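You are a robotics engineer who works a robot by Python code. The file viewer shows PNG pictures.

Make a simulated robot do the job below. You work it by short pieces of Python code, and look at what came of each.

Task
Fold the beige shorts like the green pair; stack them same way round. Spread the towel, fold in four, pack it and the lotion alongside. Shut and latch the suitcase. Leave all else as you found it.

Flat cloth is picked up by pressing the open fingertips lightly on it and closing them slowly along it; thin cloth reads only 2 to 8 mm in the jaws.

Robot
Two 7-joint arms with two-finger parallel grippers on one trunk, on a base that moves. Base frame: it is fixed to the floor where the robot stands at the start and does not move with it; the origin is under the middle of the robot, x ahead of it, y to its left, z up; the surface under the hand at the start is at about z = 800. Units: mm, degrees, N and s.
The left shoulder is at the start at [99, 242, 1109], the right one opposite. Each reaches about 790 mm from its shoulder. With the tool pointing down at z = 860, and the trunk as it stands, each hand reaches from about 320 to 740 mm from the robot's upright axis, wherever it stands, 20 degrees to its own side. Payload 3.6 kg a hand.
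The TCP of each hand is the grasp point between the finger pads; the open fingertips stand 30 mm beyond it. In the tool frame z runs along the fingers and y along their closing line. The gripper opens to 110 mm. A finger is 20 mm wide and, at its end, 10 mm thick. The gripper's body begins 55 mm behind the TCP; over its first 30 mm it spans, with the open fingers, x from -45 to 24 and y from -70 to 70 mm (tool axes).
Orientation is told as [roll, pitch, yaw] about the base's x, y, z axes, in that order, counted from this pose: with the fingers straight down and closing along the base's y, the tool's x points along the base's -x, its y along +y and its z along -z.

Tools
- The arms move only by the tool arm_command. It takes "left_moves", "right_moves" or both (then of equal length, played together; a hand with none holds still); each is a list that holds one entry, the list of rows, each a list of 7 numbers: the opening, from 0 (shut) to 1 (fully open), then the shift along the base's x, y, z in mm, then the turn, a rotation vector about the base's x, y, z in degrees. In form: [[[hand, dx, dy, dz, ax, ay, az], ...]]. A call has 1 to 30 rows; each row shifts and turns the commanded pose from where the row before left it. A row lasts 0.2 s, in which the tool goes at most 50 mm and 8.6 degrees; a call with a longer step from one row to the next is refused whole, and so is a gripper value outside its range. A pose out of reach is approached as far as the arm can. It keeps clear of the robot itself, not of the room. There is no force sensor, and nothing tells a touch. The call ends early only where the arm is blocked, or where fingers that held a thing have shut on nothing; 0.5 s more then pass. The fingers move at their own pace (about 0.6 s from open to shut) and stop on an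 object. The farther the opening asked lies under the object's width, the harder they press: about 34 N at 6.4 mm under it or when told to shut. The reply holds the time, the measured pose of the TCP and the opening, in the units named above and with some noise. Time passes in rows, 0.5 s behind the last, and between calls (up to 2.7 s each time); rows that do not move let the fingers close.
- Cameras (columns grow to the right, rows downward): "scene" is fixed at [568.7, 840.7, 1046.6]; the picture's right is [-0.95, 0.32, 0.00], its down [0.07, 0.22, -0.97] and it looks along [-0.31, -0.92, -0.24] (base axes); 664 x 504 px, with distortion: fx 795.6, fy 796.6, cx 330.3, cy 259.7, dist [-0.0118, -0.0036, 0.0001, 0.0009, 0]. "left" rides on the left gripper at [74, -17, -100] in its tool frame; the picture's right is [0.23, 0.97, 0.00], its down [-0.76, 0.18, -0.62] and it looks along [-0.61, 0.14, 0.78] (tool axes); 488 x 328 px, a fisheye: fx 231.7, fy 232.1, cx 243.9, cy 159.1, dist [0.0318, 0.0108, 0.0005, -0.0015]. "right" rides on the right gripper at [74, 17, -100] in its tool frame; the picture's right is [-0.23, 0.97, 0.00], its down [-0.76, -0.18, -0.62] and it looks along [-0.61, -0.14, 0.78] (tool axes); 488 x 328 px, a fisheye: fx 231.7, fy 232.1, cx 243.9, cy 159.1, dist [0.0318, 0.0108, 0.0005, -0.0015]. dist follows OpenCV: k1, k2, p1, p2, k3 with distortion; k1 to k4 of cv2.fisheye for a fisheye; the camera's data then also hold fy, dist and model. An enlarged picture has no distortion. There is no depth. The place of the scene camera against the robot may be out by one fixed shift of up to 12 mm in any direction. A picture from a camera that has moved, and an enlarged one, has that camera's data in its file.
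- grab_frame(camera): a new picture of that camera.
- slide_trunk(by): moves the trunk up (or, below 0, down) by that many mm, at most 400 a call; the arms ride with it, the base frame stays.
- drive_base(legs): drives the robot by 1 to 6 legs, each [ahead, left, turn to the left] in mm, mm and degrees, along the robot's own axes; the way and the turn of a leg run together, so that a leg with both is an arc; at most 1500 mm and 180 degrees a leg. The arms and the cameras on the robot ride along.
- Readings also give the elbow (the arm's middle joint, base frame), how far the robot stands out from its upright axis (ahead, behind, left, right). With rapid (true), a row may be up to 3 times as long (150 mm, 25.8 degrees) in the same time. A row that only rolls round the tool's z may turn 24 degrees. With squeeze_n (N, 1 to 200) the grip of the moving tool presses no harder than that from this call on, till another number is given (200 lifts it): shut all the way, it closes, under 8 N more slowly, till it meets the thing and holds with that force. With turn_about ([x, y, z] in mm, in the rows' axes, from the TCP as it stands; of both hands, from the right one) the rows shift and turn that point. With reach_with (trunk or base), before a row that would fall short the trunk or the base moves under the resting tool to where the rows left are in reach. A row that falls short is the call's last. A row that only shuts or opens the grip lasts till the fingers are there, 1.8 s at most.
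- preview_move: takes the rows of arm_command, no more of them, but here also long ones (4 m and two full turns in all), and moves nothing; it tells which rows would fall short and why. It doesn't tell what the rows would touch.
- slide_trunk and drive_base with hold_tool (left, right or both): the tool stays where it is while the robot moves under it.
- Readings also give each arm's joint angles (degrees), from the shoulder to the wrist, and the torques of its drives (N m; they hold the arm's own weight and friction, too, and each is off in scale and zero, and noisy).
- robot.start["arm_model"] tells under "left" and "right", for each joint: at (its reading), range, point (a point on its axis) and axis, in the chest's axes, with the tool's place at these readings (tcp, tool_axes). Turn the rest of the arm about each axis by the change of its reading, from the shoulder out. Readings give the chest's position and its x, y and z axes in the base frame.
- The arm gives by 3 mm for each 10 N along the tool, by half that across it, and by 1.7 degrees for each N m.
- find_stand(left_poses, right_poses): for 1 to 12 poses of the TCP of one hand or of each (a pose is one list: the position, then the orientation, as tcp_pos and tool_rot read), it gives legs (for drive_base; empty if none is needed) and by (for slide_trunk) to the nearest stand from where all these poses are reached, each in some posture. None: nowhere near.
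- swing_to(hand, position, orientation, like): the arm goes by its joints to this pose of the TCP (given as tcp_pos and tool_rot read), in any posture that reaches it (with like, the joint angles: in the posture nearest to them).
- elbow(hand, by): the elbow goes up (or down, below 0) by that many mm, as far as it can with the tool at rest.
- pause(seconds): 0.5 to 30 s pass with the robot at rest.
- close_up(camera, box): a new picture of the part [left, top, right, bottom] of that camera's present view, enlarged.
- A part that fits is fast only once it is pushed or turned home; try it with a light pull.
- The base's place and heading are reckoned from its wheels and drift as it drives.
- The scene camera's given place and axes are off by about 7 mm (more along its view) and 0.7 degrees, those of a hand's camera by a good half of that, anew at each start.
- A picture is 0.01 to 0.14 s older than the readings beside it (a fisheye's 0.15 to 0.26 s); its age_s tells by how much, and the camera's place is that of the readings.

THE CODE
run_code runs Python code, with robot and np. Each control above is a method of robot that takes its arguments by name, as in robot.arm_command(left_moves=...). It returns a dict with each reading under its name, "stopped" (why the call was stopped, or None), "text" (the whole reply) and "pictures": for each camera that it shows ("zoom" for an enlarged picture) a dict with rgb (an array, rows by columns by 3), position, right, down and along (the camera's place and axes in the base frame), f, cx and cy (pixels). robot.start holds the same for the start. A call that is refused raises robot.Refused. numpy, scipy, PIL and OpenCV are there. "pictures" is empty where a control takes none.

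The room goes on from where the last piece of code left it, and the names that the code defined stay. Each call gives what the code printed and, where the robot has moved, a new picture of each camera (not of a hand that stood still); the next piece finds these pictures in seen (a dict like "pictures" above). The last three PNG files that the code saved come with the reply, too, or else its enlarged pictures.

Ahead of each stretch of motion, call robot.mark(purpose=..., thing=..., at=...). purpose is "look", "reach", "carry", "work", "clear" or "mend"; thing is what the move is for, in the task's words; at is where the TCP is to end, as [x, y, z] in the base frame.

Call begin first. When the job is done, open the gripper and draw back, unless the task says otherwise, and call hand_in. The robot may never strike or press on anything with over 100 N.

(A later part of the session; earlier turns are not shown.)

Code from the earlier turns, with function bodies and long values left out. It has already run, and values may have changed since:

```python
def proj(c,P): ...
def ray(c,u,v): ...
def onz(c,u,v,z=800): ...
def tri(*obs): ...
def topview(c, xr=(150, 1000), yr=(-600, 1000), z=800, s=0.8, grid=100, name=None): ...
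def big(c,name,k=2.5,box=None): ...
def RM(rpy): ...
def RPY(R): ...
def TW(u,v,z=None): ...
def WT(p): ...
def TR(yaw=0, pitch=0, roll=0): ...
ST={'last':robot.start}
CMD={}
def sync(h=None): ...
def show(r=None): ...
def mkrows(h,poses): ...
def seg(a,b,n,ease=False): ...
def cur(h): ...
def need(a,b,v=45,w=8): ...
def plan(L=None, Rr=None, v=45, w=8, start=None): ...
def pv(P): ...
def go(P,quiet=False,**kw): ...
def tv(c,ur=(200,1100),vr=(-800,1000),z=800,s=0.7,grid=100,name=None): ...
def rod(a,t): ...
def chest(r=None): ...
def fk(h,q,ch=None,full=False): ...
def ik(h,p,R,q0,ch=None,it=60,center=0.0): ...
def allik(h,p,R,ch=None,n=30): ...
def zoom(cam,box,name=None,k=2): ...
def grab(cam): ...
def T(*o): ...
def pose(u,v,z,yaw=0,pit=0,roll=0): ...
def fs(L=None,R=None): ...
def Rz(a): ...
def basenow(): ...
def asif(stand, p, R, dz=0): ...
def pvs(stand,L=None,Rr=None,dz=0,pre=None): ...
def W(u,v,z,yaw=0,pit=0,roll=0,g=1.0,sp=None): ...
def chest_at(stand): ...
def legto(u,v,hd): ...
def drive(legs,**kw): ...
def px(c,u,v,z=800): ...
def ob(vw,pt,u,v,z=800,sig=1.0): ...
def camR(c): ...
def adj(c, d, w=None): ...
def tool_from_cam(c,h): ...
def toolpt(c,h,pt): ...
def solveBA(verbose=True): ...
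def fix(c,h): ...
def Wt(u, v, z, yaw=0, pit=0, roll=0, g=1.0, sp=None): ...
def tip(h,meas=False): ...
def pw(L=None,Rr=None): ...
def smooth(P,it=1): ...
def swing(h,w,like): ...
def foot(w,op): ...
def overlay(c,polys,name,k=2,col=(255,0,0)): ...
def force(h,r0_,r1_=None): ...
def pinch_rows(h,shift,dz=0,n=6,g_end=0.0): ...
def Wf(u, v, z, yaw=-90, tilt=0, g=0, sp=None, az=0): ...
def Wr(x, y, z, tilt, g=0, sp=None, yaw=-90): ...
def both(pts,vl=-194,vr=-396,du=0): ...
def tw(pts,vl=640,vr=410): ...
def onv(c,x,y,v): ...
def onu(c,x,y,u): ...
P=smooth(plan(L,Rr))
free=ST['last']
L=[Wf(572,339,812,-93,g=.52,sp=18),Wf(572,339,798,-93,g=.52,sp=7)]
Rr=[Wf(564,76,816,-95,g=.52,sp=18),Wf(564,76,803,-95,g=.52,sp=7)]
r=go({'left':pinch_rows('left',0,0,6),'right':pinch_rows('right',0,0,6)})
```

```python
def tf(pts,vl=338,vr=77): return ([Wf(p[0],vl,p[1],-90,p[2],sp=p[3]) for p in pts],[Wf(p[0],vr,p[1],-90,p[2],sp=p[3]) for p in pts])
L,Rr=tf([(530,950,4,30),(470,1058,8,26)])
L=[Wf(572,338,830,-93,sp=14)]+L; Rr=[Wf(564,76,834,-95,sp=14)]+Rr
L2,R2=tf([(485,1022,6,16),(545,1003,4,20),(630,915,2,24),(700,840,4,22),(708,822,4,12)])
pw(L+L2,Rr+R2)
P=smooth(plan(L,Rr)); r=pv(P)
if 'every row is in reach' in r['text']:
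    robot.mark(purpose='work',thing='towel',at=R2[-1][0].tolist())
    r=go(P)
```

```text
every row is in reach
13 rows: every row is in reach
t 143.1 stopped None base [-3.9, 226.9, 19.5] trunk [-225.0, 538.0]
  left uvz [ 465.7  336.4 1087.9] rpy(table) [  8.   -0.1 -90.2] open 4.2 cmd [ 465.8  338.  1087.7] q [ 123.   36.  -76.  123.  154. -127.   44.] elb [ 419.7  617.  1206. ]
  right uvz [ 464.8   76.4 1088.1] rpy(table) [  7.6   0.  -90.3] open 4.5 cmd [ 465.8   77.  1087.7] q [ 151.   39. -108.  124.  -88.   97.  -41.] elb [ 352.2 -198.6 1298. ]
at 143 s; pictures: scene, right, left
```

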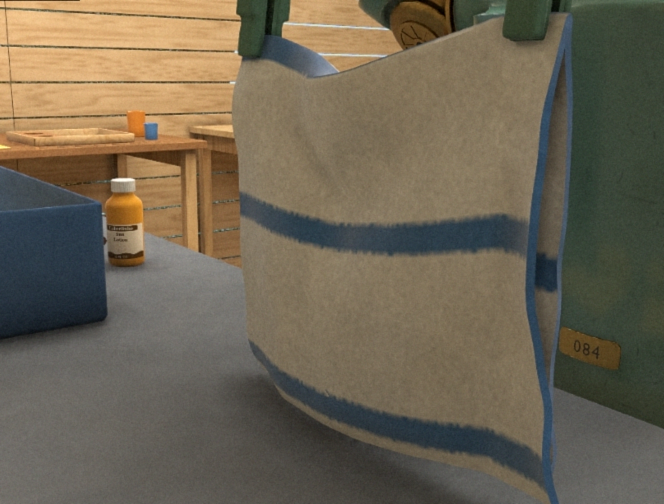

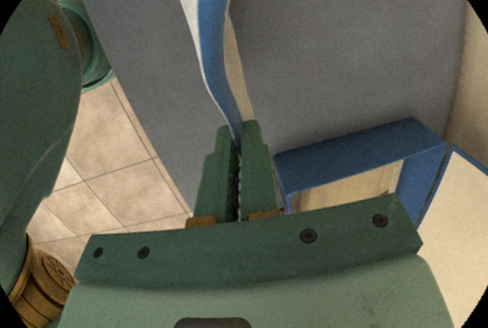

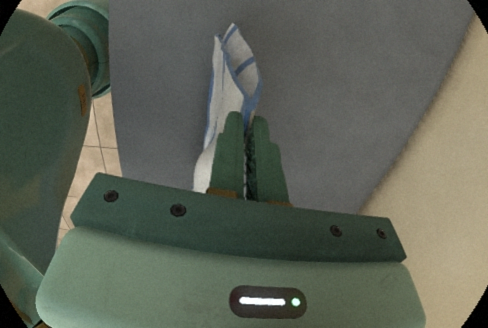

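```python
s1=fix(zoom('scene',[230,330,600,504],'a.png',1.5),'scene'); a=fix(zoom('left',[180,10,290,130],'b.png'),'left')
sc=fix(seen['scene'],'scene')
for x,y in ((247,345),(280,402),(380,450),(480,478),(545,500)): print(onu(sc,x,y,476))
```

```text
[476.   42.  819.7]
[476.   92.5 786. ]
[476.  217.  795.4]
[476.  307.3 814.8]
[476.  353.9 822.6]
at 147 s; pictures: a.png, b.png
```

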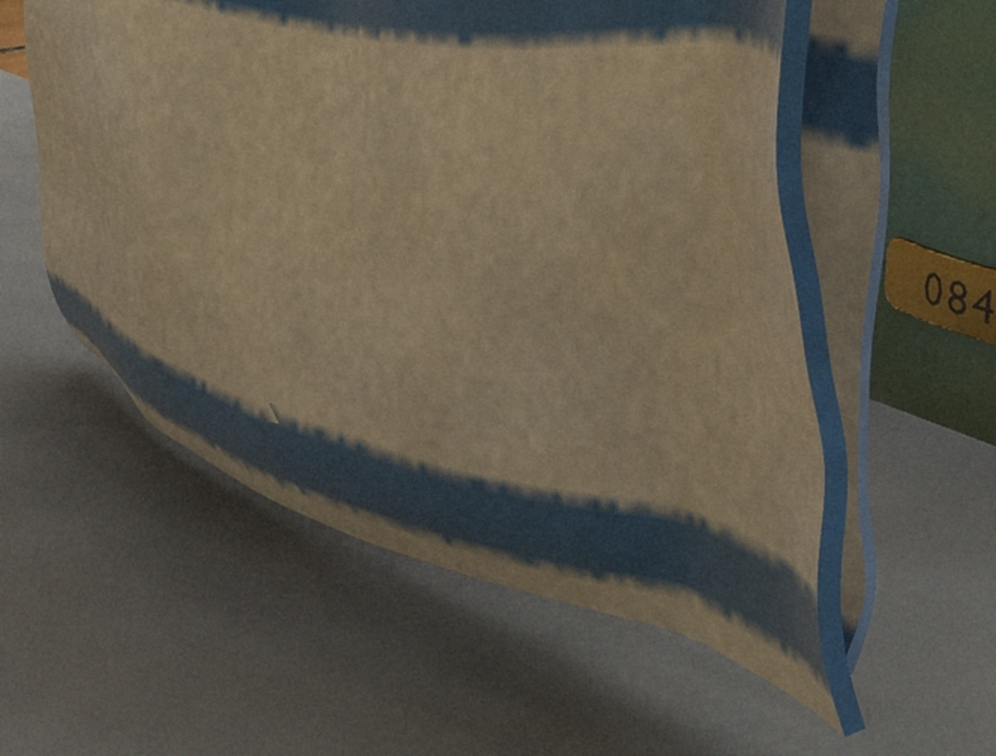

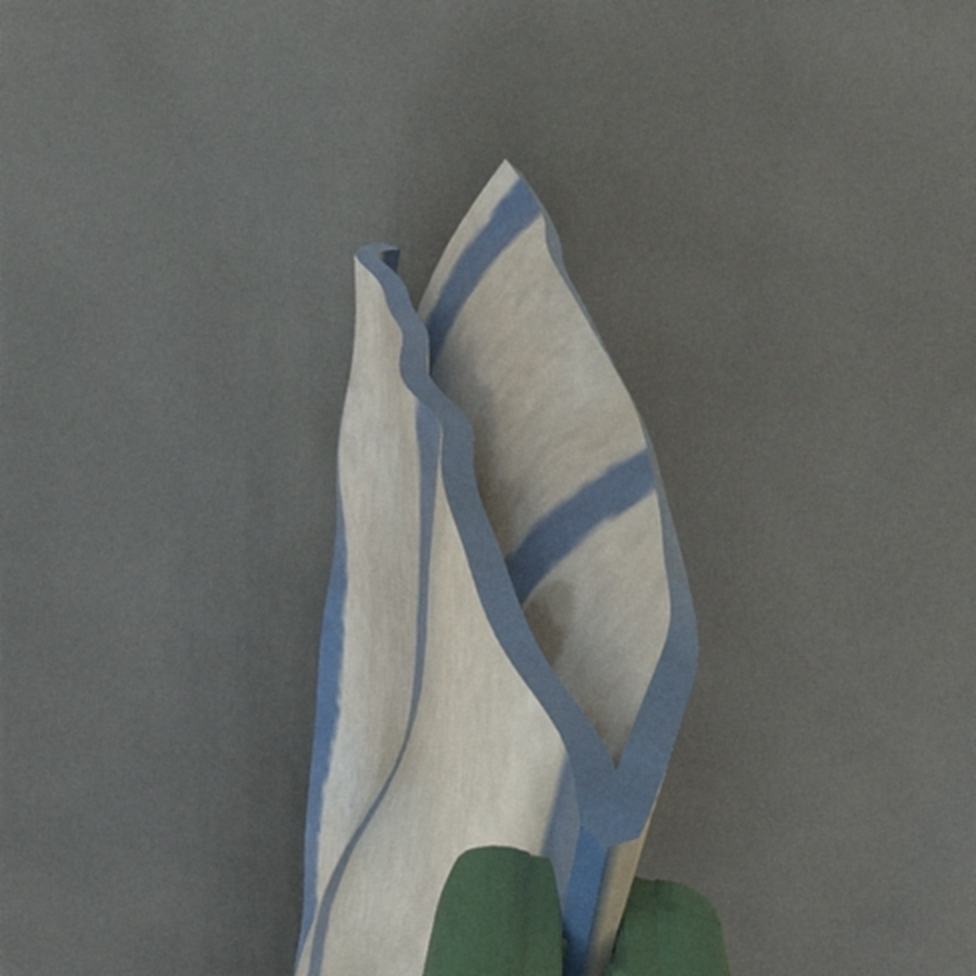

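```python
L,Rr=tf([(488,1030,7,14),(545,1010,5,18),(585,972,4,20)],vl=339,vr=76)
P=smooth(plan(L,Rr)); r=go(P)
s1=fix(zoom('scene',[150,250,600,504],'a.png',1.5),'scene'); a=fix(zoom('left',[100,0,300,150],'b.png'),'left')
```

```text
t 149.2 stopped None base [-3.9, 226.9, 19.5] trunk [-225.0, 538.0]
  left uvz [ 583.5  336.9 1002. ] rpy(table) [  4.3   0.1 -90.1] open 4.2 cmd [ 582.9  339.  1001.9] q [ 103.   30.  -75.  101.  136. -130.   27.] elb [ 451.8  590.7 1117.9]
  right uvz [ 582.5   74.9 1002.3] rpy(table) [  4.   -0.2 -90.4] open 4.5 cmd [ 582.9   76.  1001.9] q [ 136.   31. -118.  103.  -94.   88.  -52.] elb [ 414.3 -163.1 1250.2]
at 150 s; pictures: scene, right, left, a.png, b.png
```

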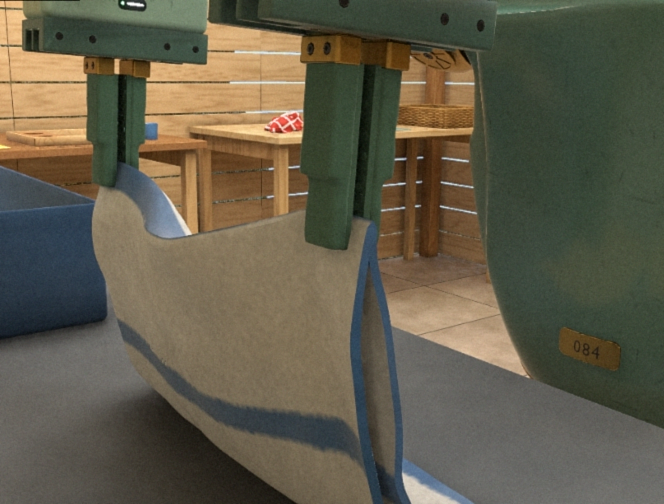

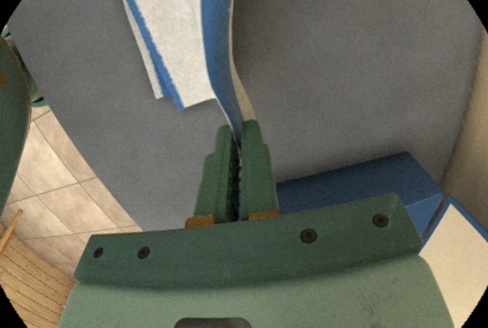

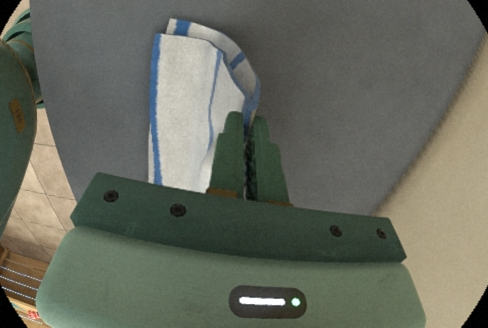

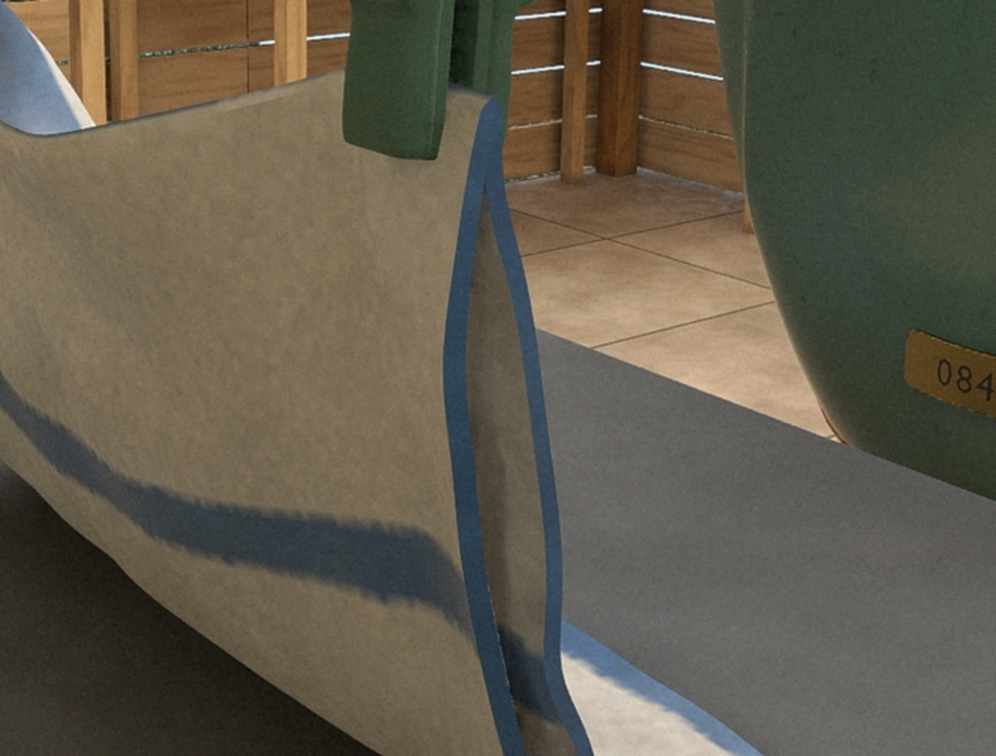

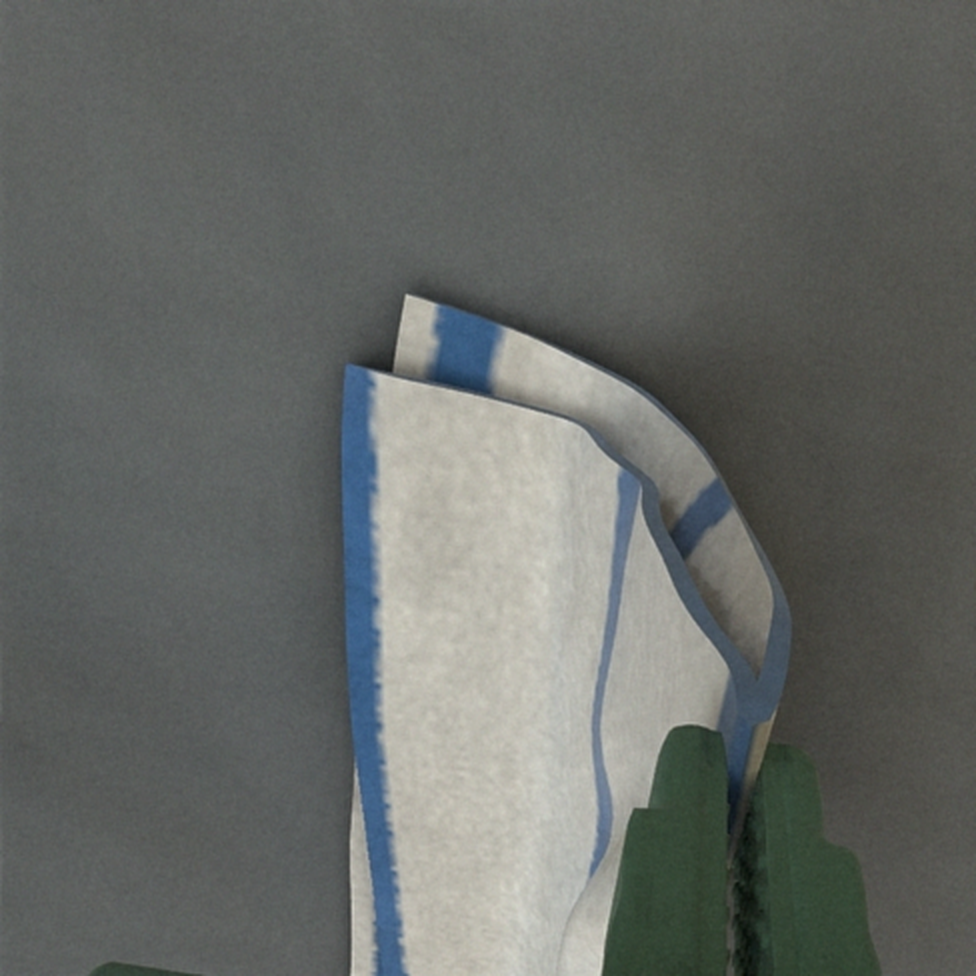

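```python
L,Rr=tf([(632,915,2,24),(690,845,0,22),(700,820,0,12)],vl=339,vr=76)
P=smooth(plan(L,Rr))
L2=[Wf(708,339,820,g=.3),Wf(742,339,824,-90,8,g=.3,sp=18),Wf(742,335,880,-90,10,g=.35,sp=30)]
R2=[Wf(708,76,823,g=.3),Wf(742,76,827,-90,8,g=.3,sp=18),Wf(742,78,880,-90,10,g=.35,sp=30)]
P2=plan(L2,R2,start={'left':P['left'][-1],'right':P['right'][-1]})
r=pv({k:P[k]+P2[k] for k in P})
if 'every row is in reach' in r['text']:
    go(P,quiet=True)
    robot.mark(purpose='clear',thing='towel',at=R2[-1][0].tolist())
    r=go(P2)
    a=fix(zoom('left',[0,0,400,240]),'left'); b=fix(zoom('right',[0,0,400,240]),'right')
    tv(a,z=807,ur=(400,800),vr=(0,450),s=2,grid=50,name='a.png'); tv(b,z=810,ur=(400,800),vr=(0,450),s=2,grid=50,name='b.png')
```

```text
17 rows: every row is in reach
t 154.7 stopped None base [-3.9, 226.9, 19.5] trunk [-225.0, 538.0]
  left uvz [736.9 333.3 909.6] rpy(table) [ 10.2   0.1 -90.1] open 38.1 cmd [736.8 335.  909.5] q [  89.   13.  -64.   60.   99. -116.  -11.] elb [ 472.8  502.8 1047.9]
  right uvz [735.7  77.4 909.6] rpy(table) [  9.9   0.  -90.1] open 38.4 cmd [736.8  78.  909.5] q [ 116.   16. -119.   64.  -96.   79.  -69.] elb [ 473.1  -86.  1164.9]
at 155 s; pictures: scene, right, left, a.png, b.png
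```

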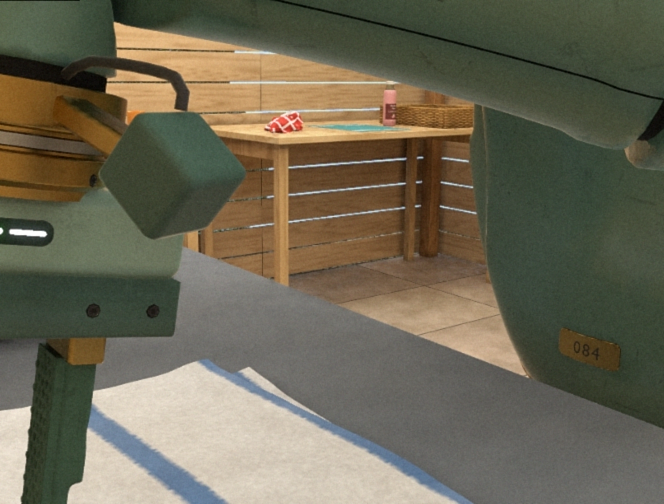

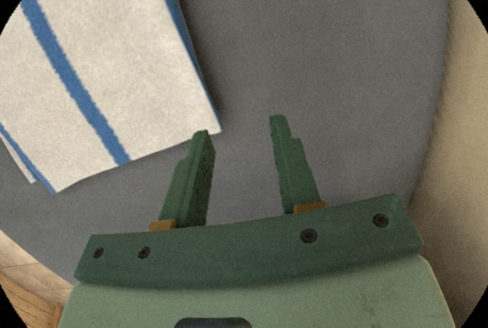

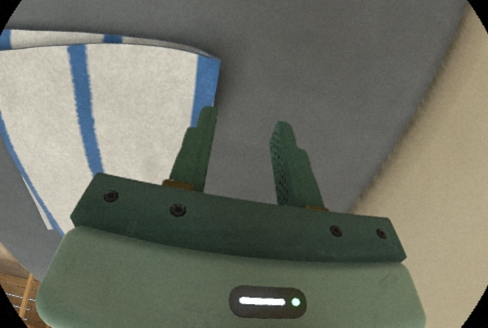

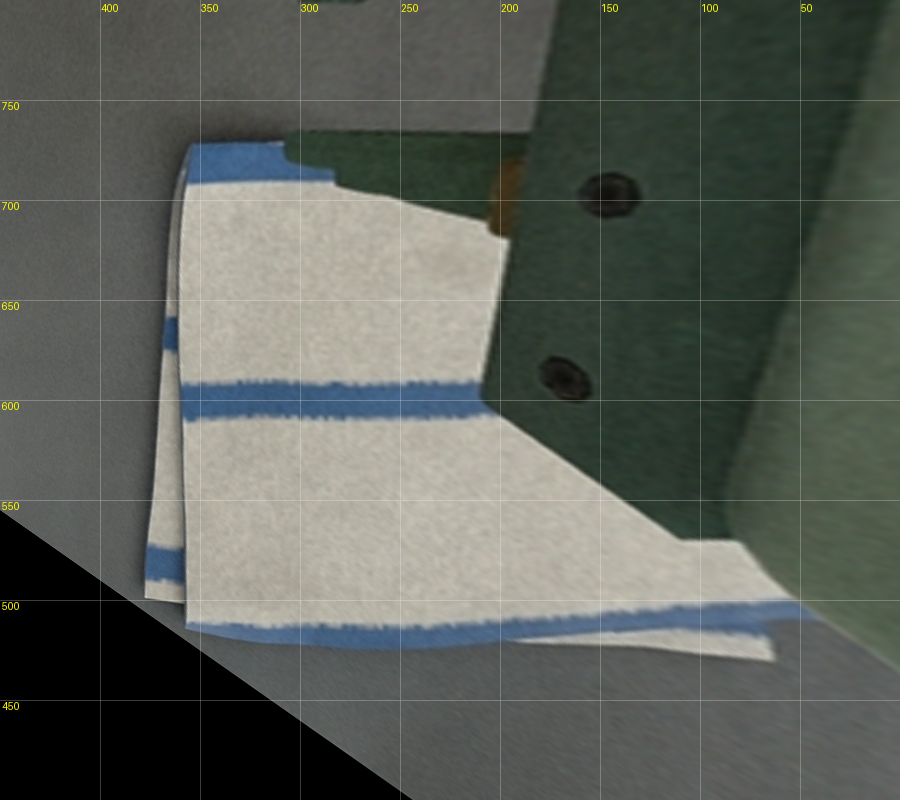

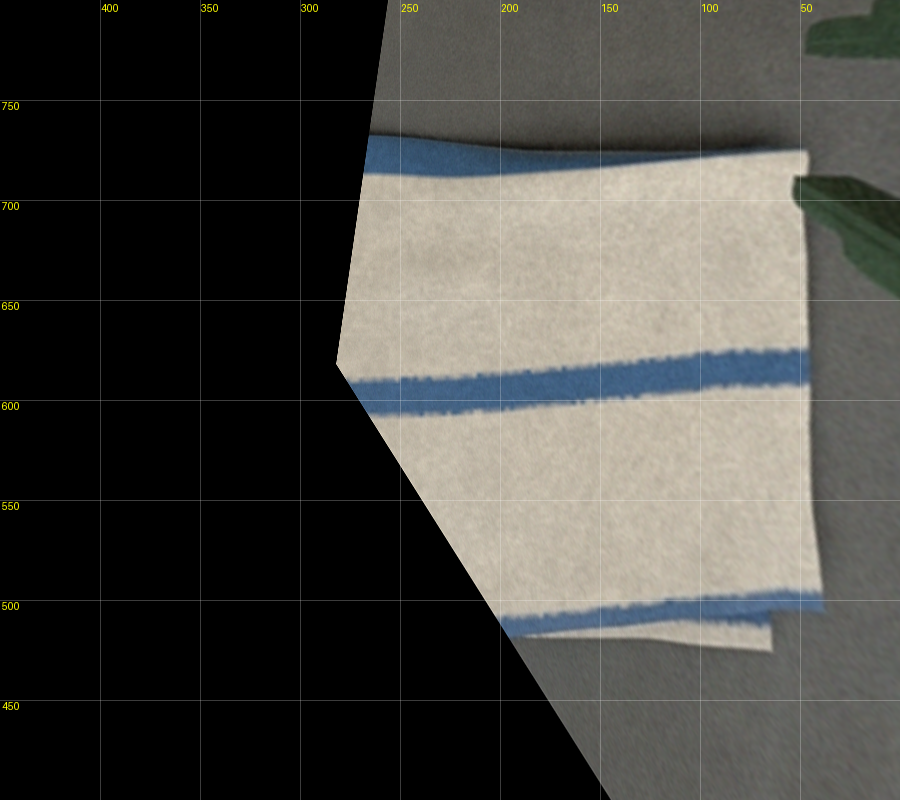

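```python
L=[Wf(722,250,885,-30,8,g=.5),Wf(712,203,852,-4,5,g=.52,az=-4,sp=25)]
Rr=[Wf(570,150,885,-30,10,g=.5),Wf(508,196,840,0,10,g=.52,sp=25)]
P=smooth(plan(L,Rr)); r=pv(P)
R2=[Wf(508,196,818,0,10,g=.52,sp=14),Wf(508,196,810,0,10,g=.52,sp=6),Wf(522,221,810,-5.5,10,g=.52,az=-5.5,sp=6),Wf(515,221,838,-5,16,g=.52,az=-5,sp=16)]
pw(L+[L[-1]]*4+[Wf(712,203,802,-4,5,az=-4)],Rr+R2+[Wf(494,221,808,-5,25,az=-5)])
if 'every row is in reach' in r['text']:
    robot.mark(purpose='reach',thing='towel',at=R2[1][0].tolist())
    r=go(P,quiet=True)
    robot.mark(purpose='work',thing='towel',at=R2[2][0].tolist())
    r=go(plan(None,R2))
    a=fix(zoom('left',[0,0,488,200]),'left'); b=fix(zoom('right',[0,0,488,200]),'right')
    tv(a,z=807,ur=(400,800),vr=(0,450),s=2,grid=50,name='a.png'); tv(b,z=810,ur=(400,800),vr=(0,450),s=2,grid=50,name='b.png')
```

```text
12 rows: every row is in reach
every row is in reach
t 160.5 stopped None base [-3.9, 226.9, 19.5] trunk [-225.0, 538.0]
  left uvz [709.5 201.4 881.4] rpy(table) [ 0.  -4.9 -4.1] open 58.2 cmd [709.4 203.2 881.9] q [  92.   -8.  -72.   40.  100. -110.   77.] elb [ 470.9  388.2 1061.1]
  right uvz [505.8 220.6 866.8] rpy(table) [ -0.3 -16.2  -5.2] open 58.2 cmd [506.8 221.7 866.8] q [ 125.    2. -122.  112. -115.   71.  -84.] elb [ 466.4  -11.7 1213. ]
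at 161 s; pictures: scene, right, left, a.png, b.png
```

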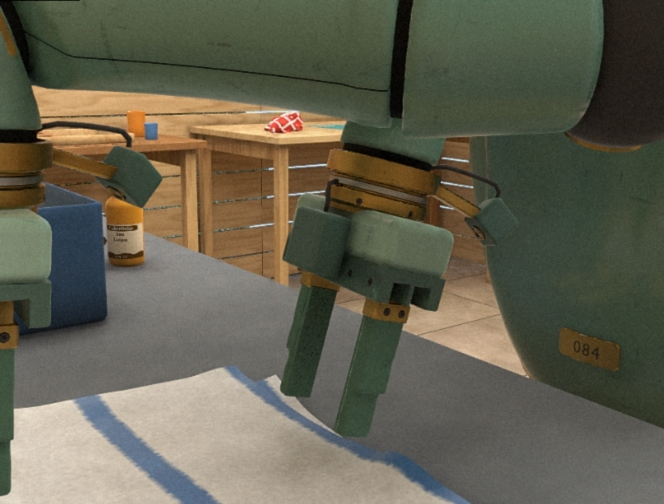

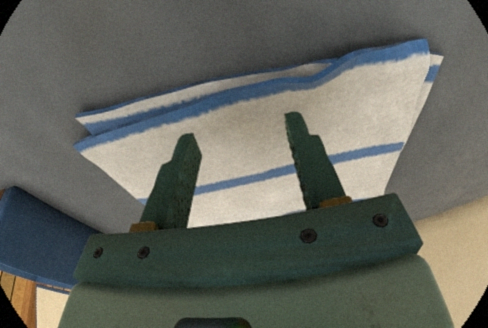

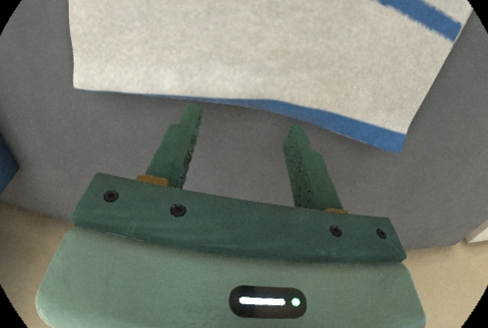

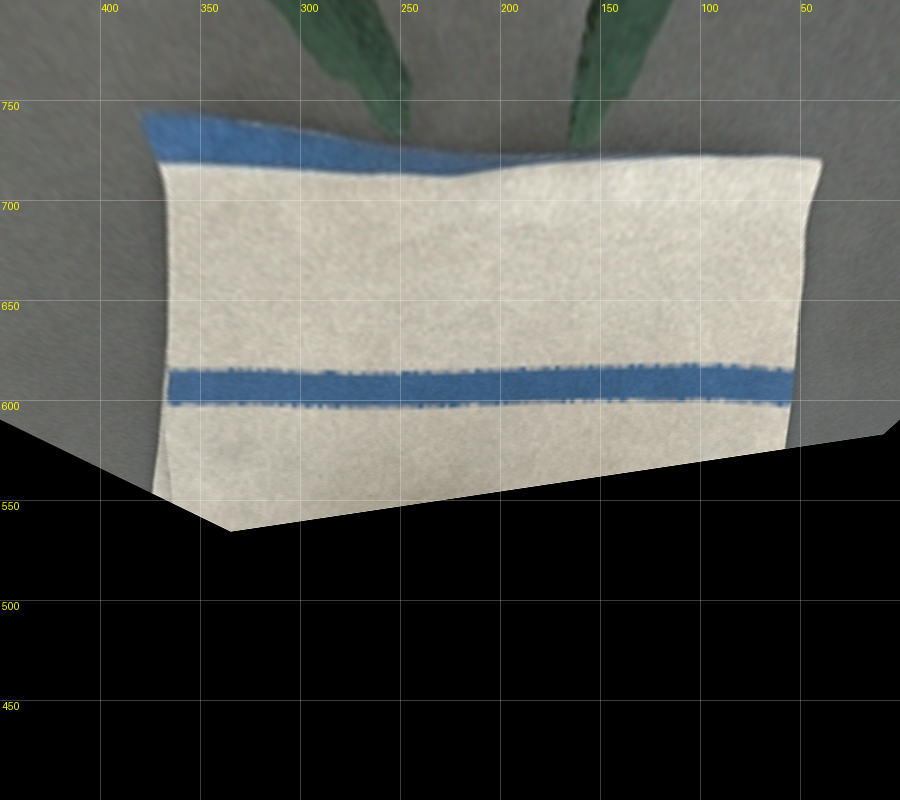

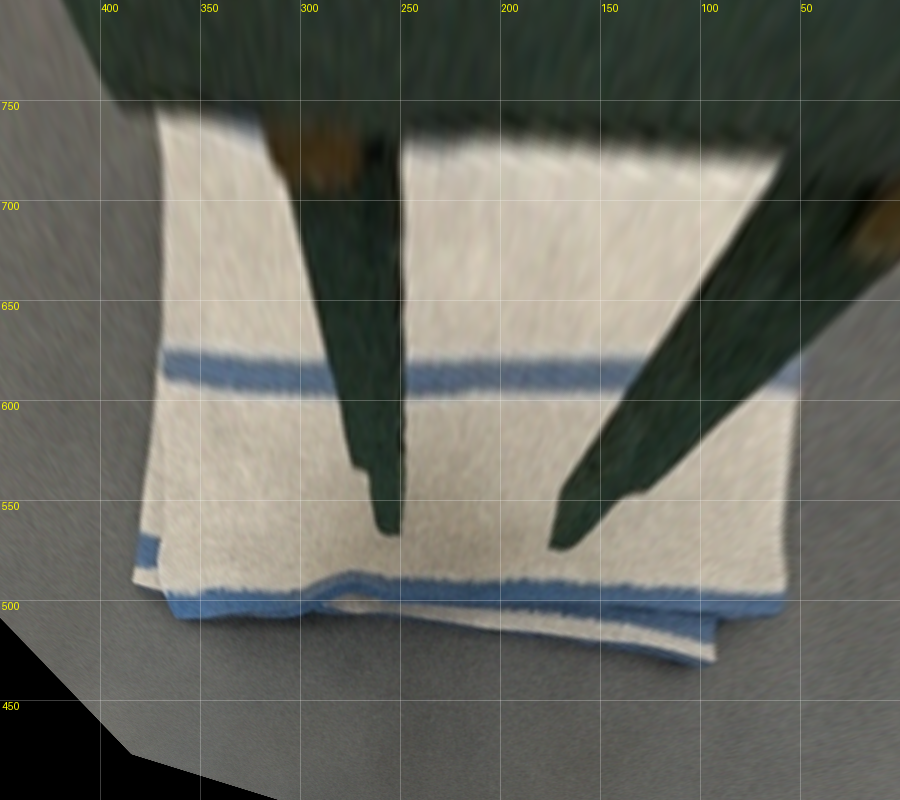

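```python
b=fix(zoom('right',[60,20,460,160],'c.png'),'right')
tv(b,z=807.5,ur=(440,560),vr=(40,400),s=3.4,grid=20,name='a.png')
zoom('scene',[200,340,520,504],'b.png',1.5)
```

```text
at 161 s; pictures: c.png, a.png, b.png
```

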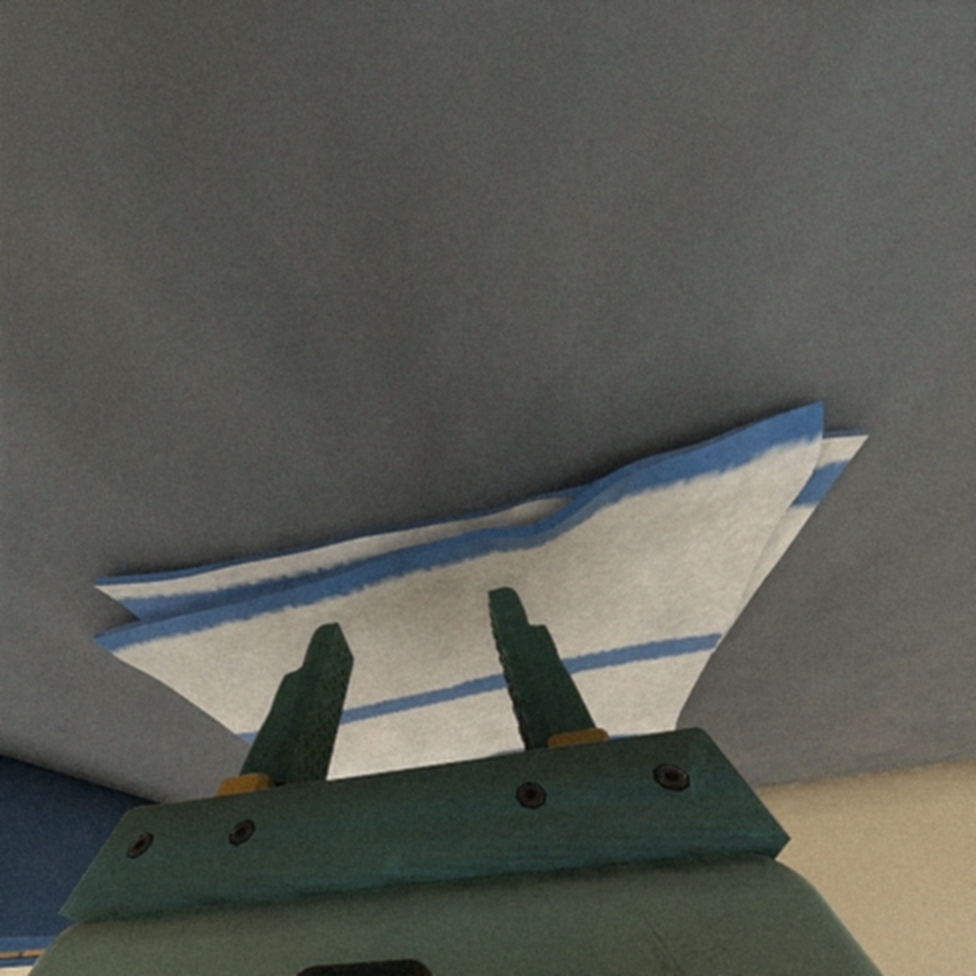

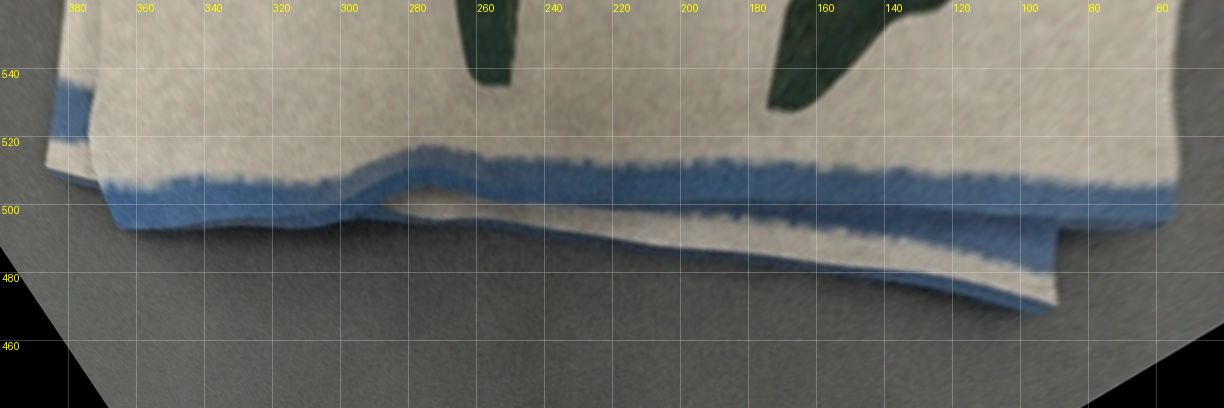

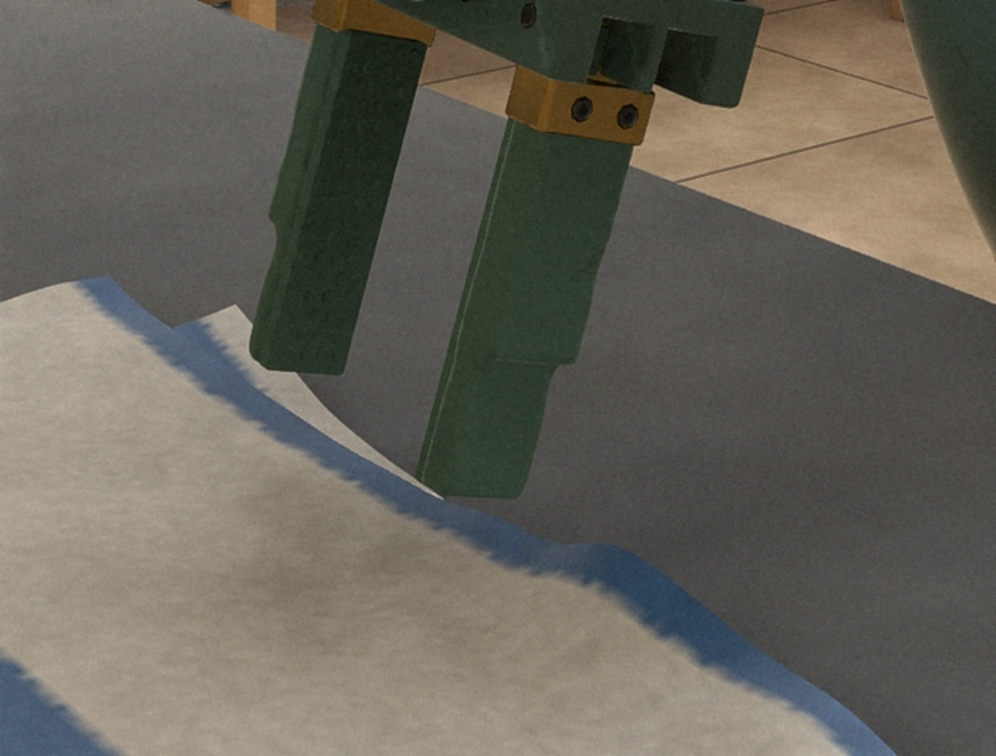

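```python
free=ST['last']
L=[Wf(640,300,862,-2,2,g=.52),Wf(515,321,835,0,0,g=.52,sp=35),Wf(513,321,812,0,0,g=.52,sp=14),Wf(513,321,803.7,0,0,g=.52,sp=6)]
Rr=[Wf(505,165,840,-6,22,g=.52,az=-6),Wf(494,141,832,-8,28,g=.52,az=-8,sp=35),Wf(494,140,818,-8,28,g=.52,az=-8,sp=14),Wf(494,140,808.5,-8,28,g=.52,az=-8,sp=6)]
P=smooth(plan(L,Rr)); r=pv(P)
if 'every row is in reach' in r['text']:
    robot.mark(purpose='mend',thing='towel',at=L[-1][0].tolist())
    r=go(P)
    for h in ('left','right'): print(h,'tip',tip(h,True),'cmd',tip(h))
    b=fix(zoom('right',[150,50,340,160],'a.png'),'right'); zoom('scene',[200,300,560,504],'b.png',1.5)
```

```text
11 rows: every row is in reach
t 163.6 stopped None base [-3.9, 226.9, 19.5] trunk [-225.0, 538.0]
  left uvz [513.2 319.6 836.3] rpy(table) [ 0.1  0.1 -0.3] open 57.3 cmd [513.  321.  833.7] q [  81.   31.  -81.  113.  112. -117.  118.] elb [ 431.2  596.  1009.9]
  right uvz [478.6 141.5 837.5] rpy(table) [ -0.1 -28.3  -8.1] open 57.3 cmd [480.1 142.  835. ] q [ 126.    5. -133.  131. -144.   77.  -59.] elb [ 466.2  -30.5 1213. ]
left tip [513.1 319.6 806.3] cmd [513.  321.  803.7]
right tip [492.6 139.4 811.1] cmd [494.  140.  808.5]
at 164 s; pictures: scene, right, left, a.png, b.png
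```

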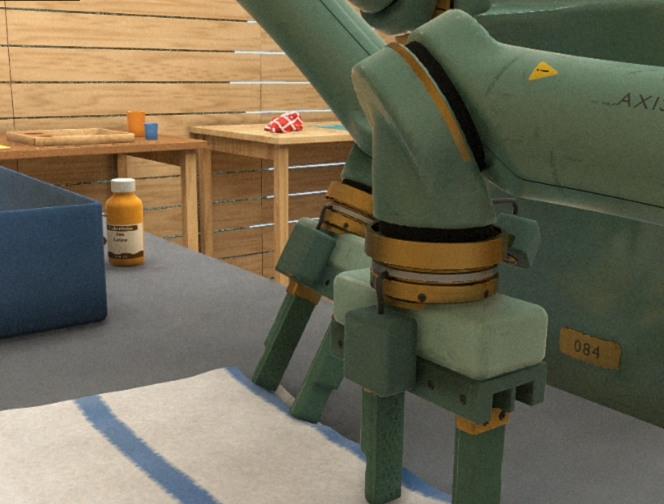

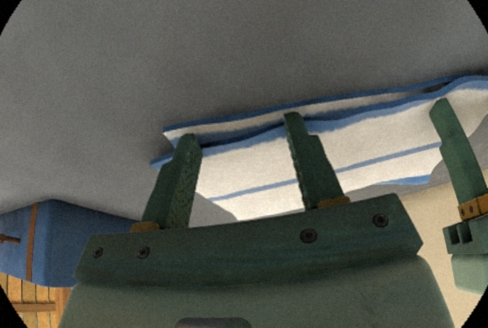

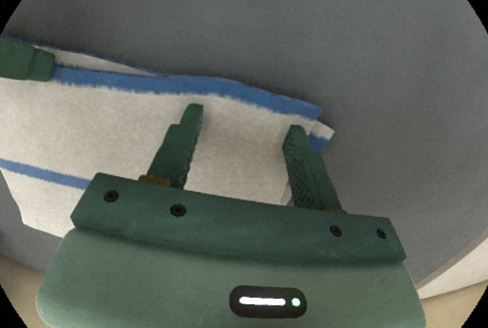

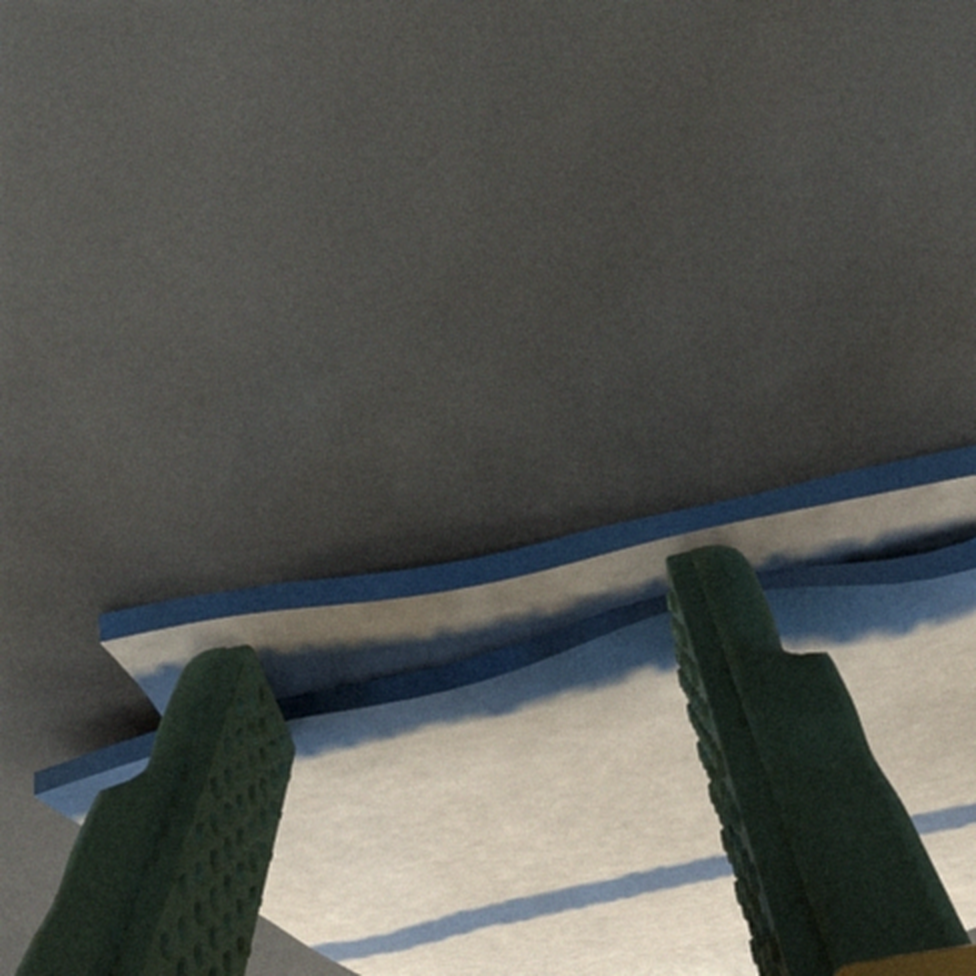

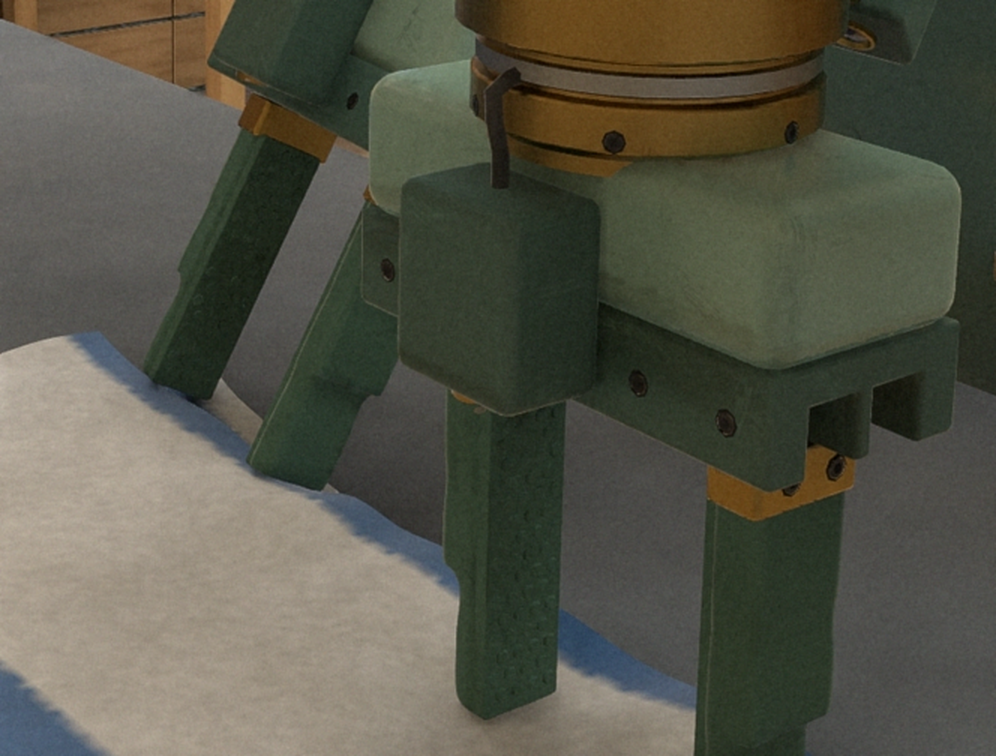

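```python
L=[Wf(516,327,805,-1.5,0,g=.52,sp=6),Wf(530,352,805,-8,0,g=.52,sp=6)]
Rr=[Wf(494,140,807,-8,28,g=.52,az=-8)]*2
robot.mark(purpose='mend',thing='towel',at=L[-1][0].tolist())
r=go(plan(L,Rr))
b=fix(zoom('right',[120,50,488,220]),'right'); tv(b,z=808,ur=(440,600),vr=(40,420),s=3,grid=20,name='a.png')
a=fix(zoom('left',[0,20,380,200]),'left'); tv(a,z=805,ur=(440,600),vr=(40,420),s=3,grid=20,name='b.png')
```

```text
t 165.5 stopped None base [-3.9, 226.9, 19.5] trunk [-225.0, 538.0]
  left uvz [529.2 349.  836.4] rpy(table) [-0.3  0.  -7.9] open 57.0 cmd [530. 352. 835.] q [  80.   36.  -78.  112.  112. -117.  104.] elb [ 418.5  617.3 1007.7]
  right uvz [478.4 141.4 837.1] rpy(table) [  0.1 -28.4  -8.1] open 57.6 cmd [480.1 142.  833.5] q [ 126.    5. -133.  131. -144.   77.  -58.] elb [ 466.2  -30.5 1213. ]
at 166 s; pictures: scene, left, a.png, b.png
```

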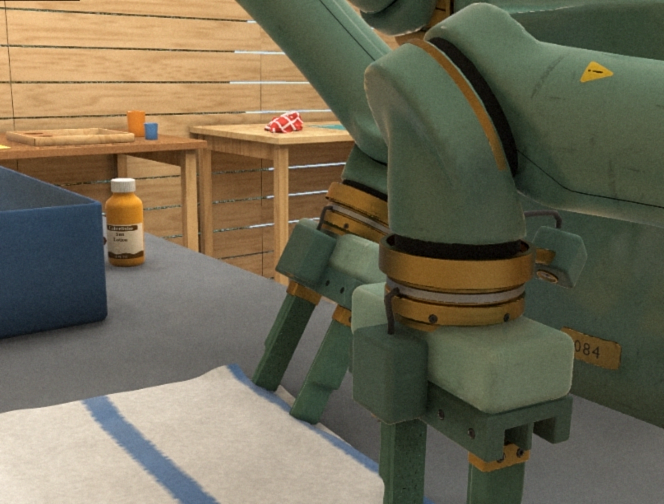

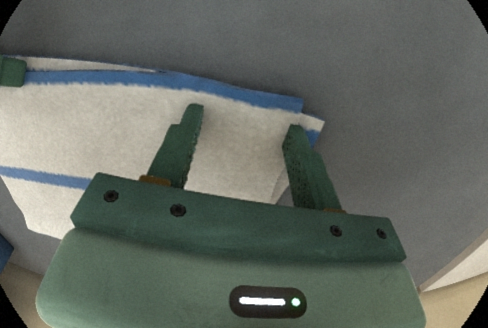

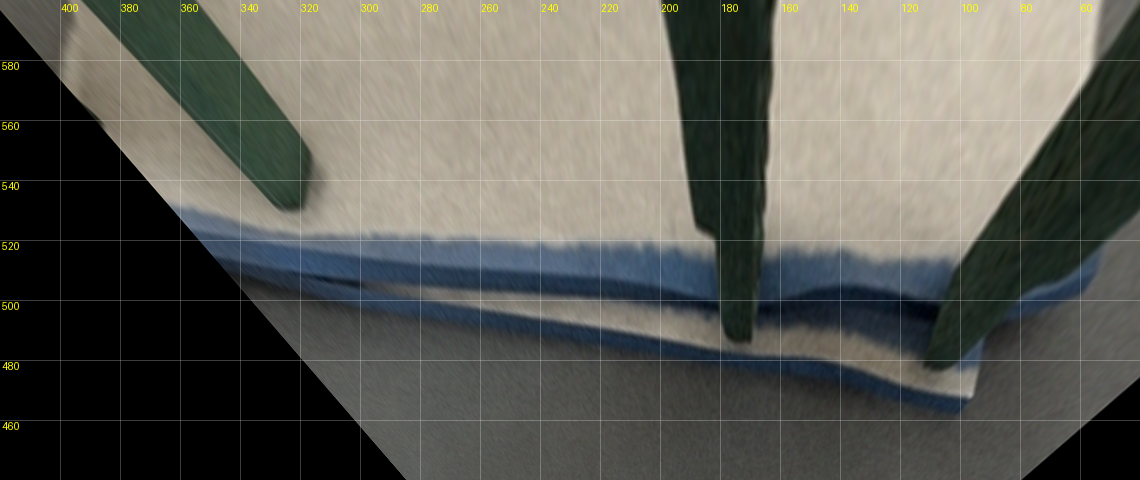

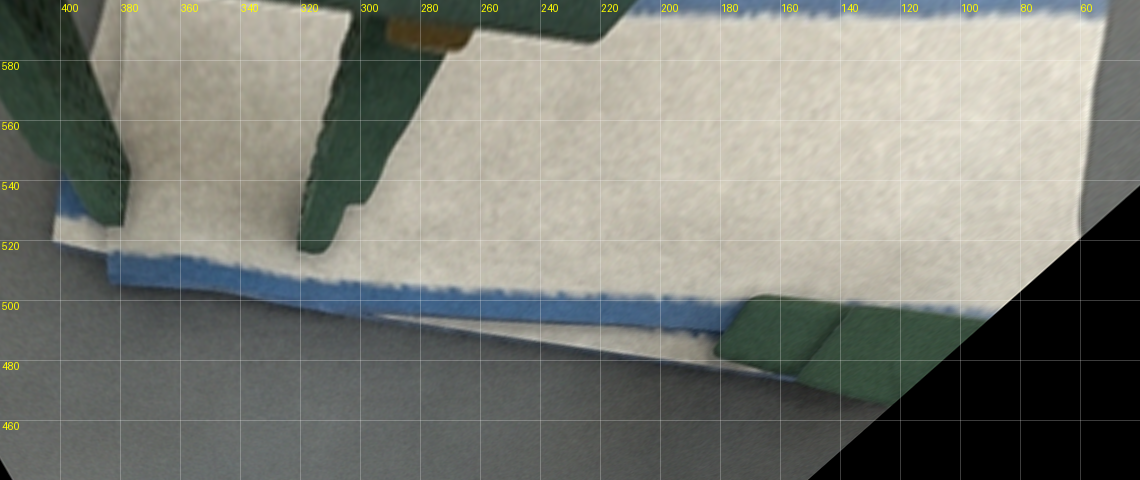

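```python
L=[Wf(530,352,805,-8,0,g=.52,sp=6),Wf(543,380,805,-13,0,g=.52,sp=6)]
Rr=[Wf(484,142,808,8,28,g=.52,az=8,sp=4)]*2
P=plan(L,Rr,w=5); r=pv(P)
if 'every row is in reach' in r['text']:
    robot.mark(purpose='mend',thing='towel',at=L[-1][0].tolist())
    r=go(P)
    b=fix(zoom('right',[120,50,488,220]),'right'); tv(b,z=808,ur=(440,600),vr=(40,440),s=2.8,grid=20,name='a.png')
    a=fix(zoom('left',[0,20,380,200]),'left'); tv(a,z=805,ur=(440,600),vr=(40,440),s=2.8,grid=20,name='b.png')
```

```text
10 rows: every row is in reach
t 167.8 stopped None base [-3.9, 226.9, 19.5] trunk [-225.0, 538.0]
  left uvz [542.1 376.7 835.9] rpy(table) [ -0.3   0.2 -12.7] open 57.3 cmd [543. 380. 835.] q [  79.   39.  -75.  110.  112. -117.   94.] elb [ 408.   632.6 1008.9]
  right uvz [469.  140.1 837. ] rpy(table) [  0.2 -28.6   7.9] open 57.6 cmd [470.1 140.  834.5] q [ 128.    8. -137.  136. -153.   70.  -64.] elb [ 462.5  -46.5 1221. ]
at 168 s; pictures: scene, right, left, a.png, b.png
```

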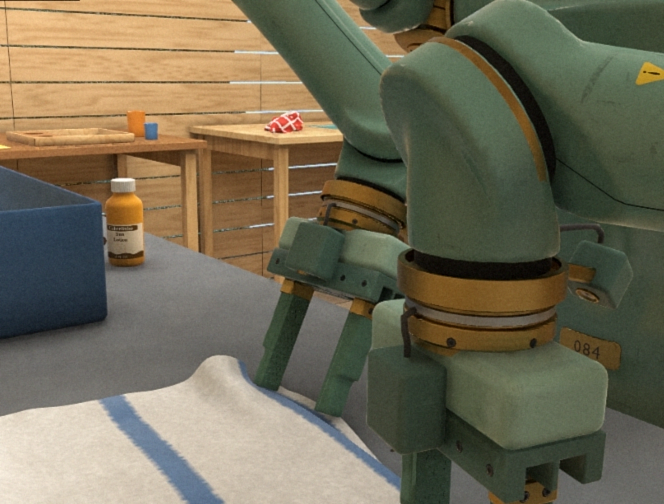

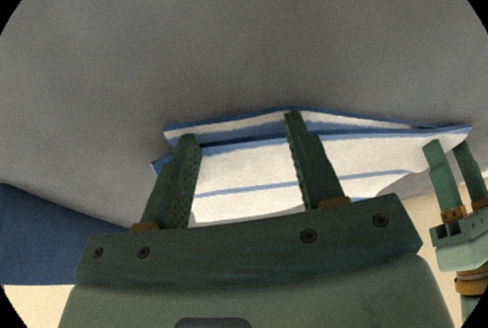

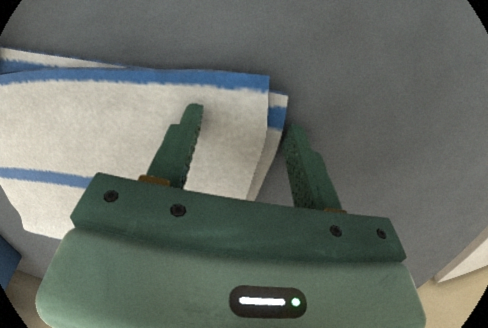

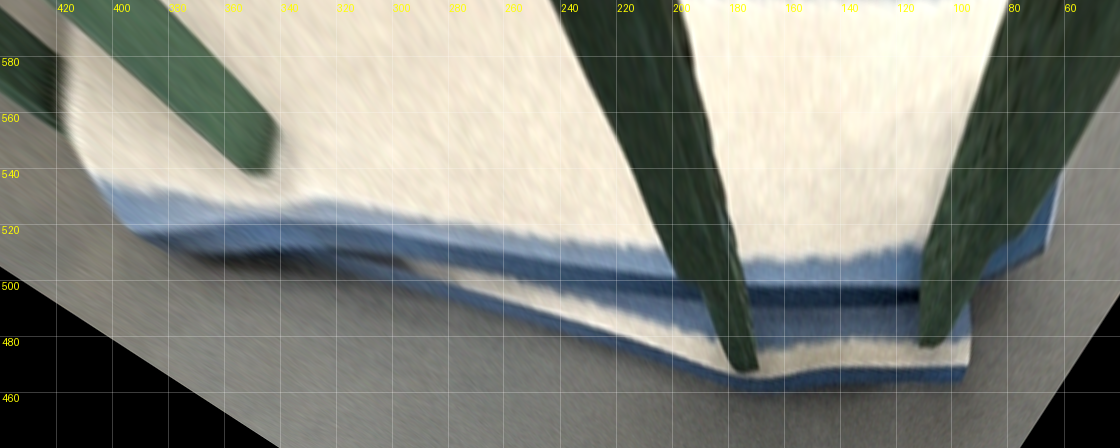

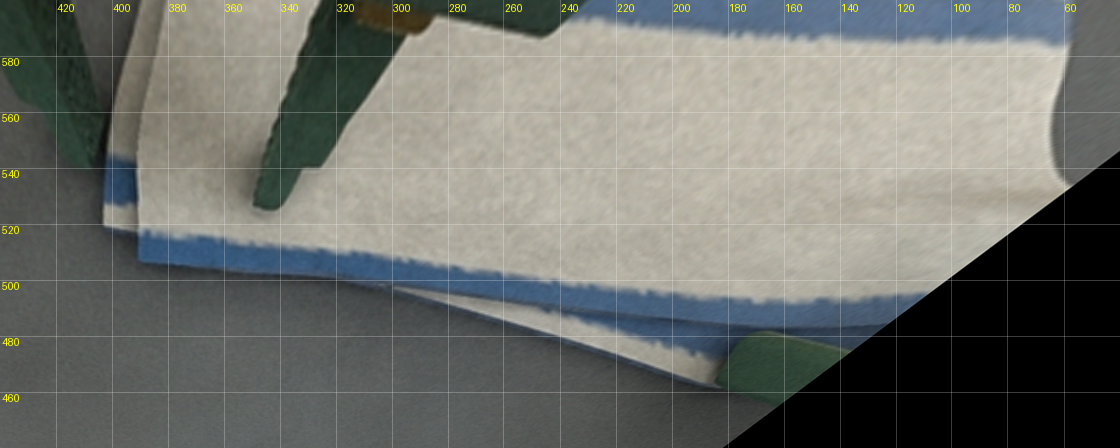

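```python
s1=fix(zoom('scene',[140,330,320,440],'a.png',1.5),'scene')
a=fix(zoom('left',[0,30,70,170],'b.png'),'left'); b=fix(zoom('right',[130,110,230,200],'c.png'),'right')
```

```text
at 168 s; pictures: a.png, b.png, c.png
```

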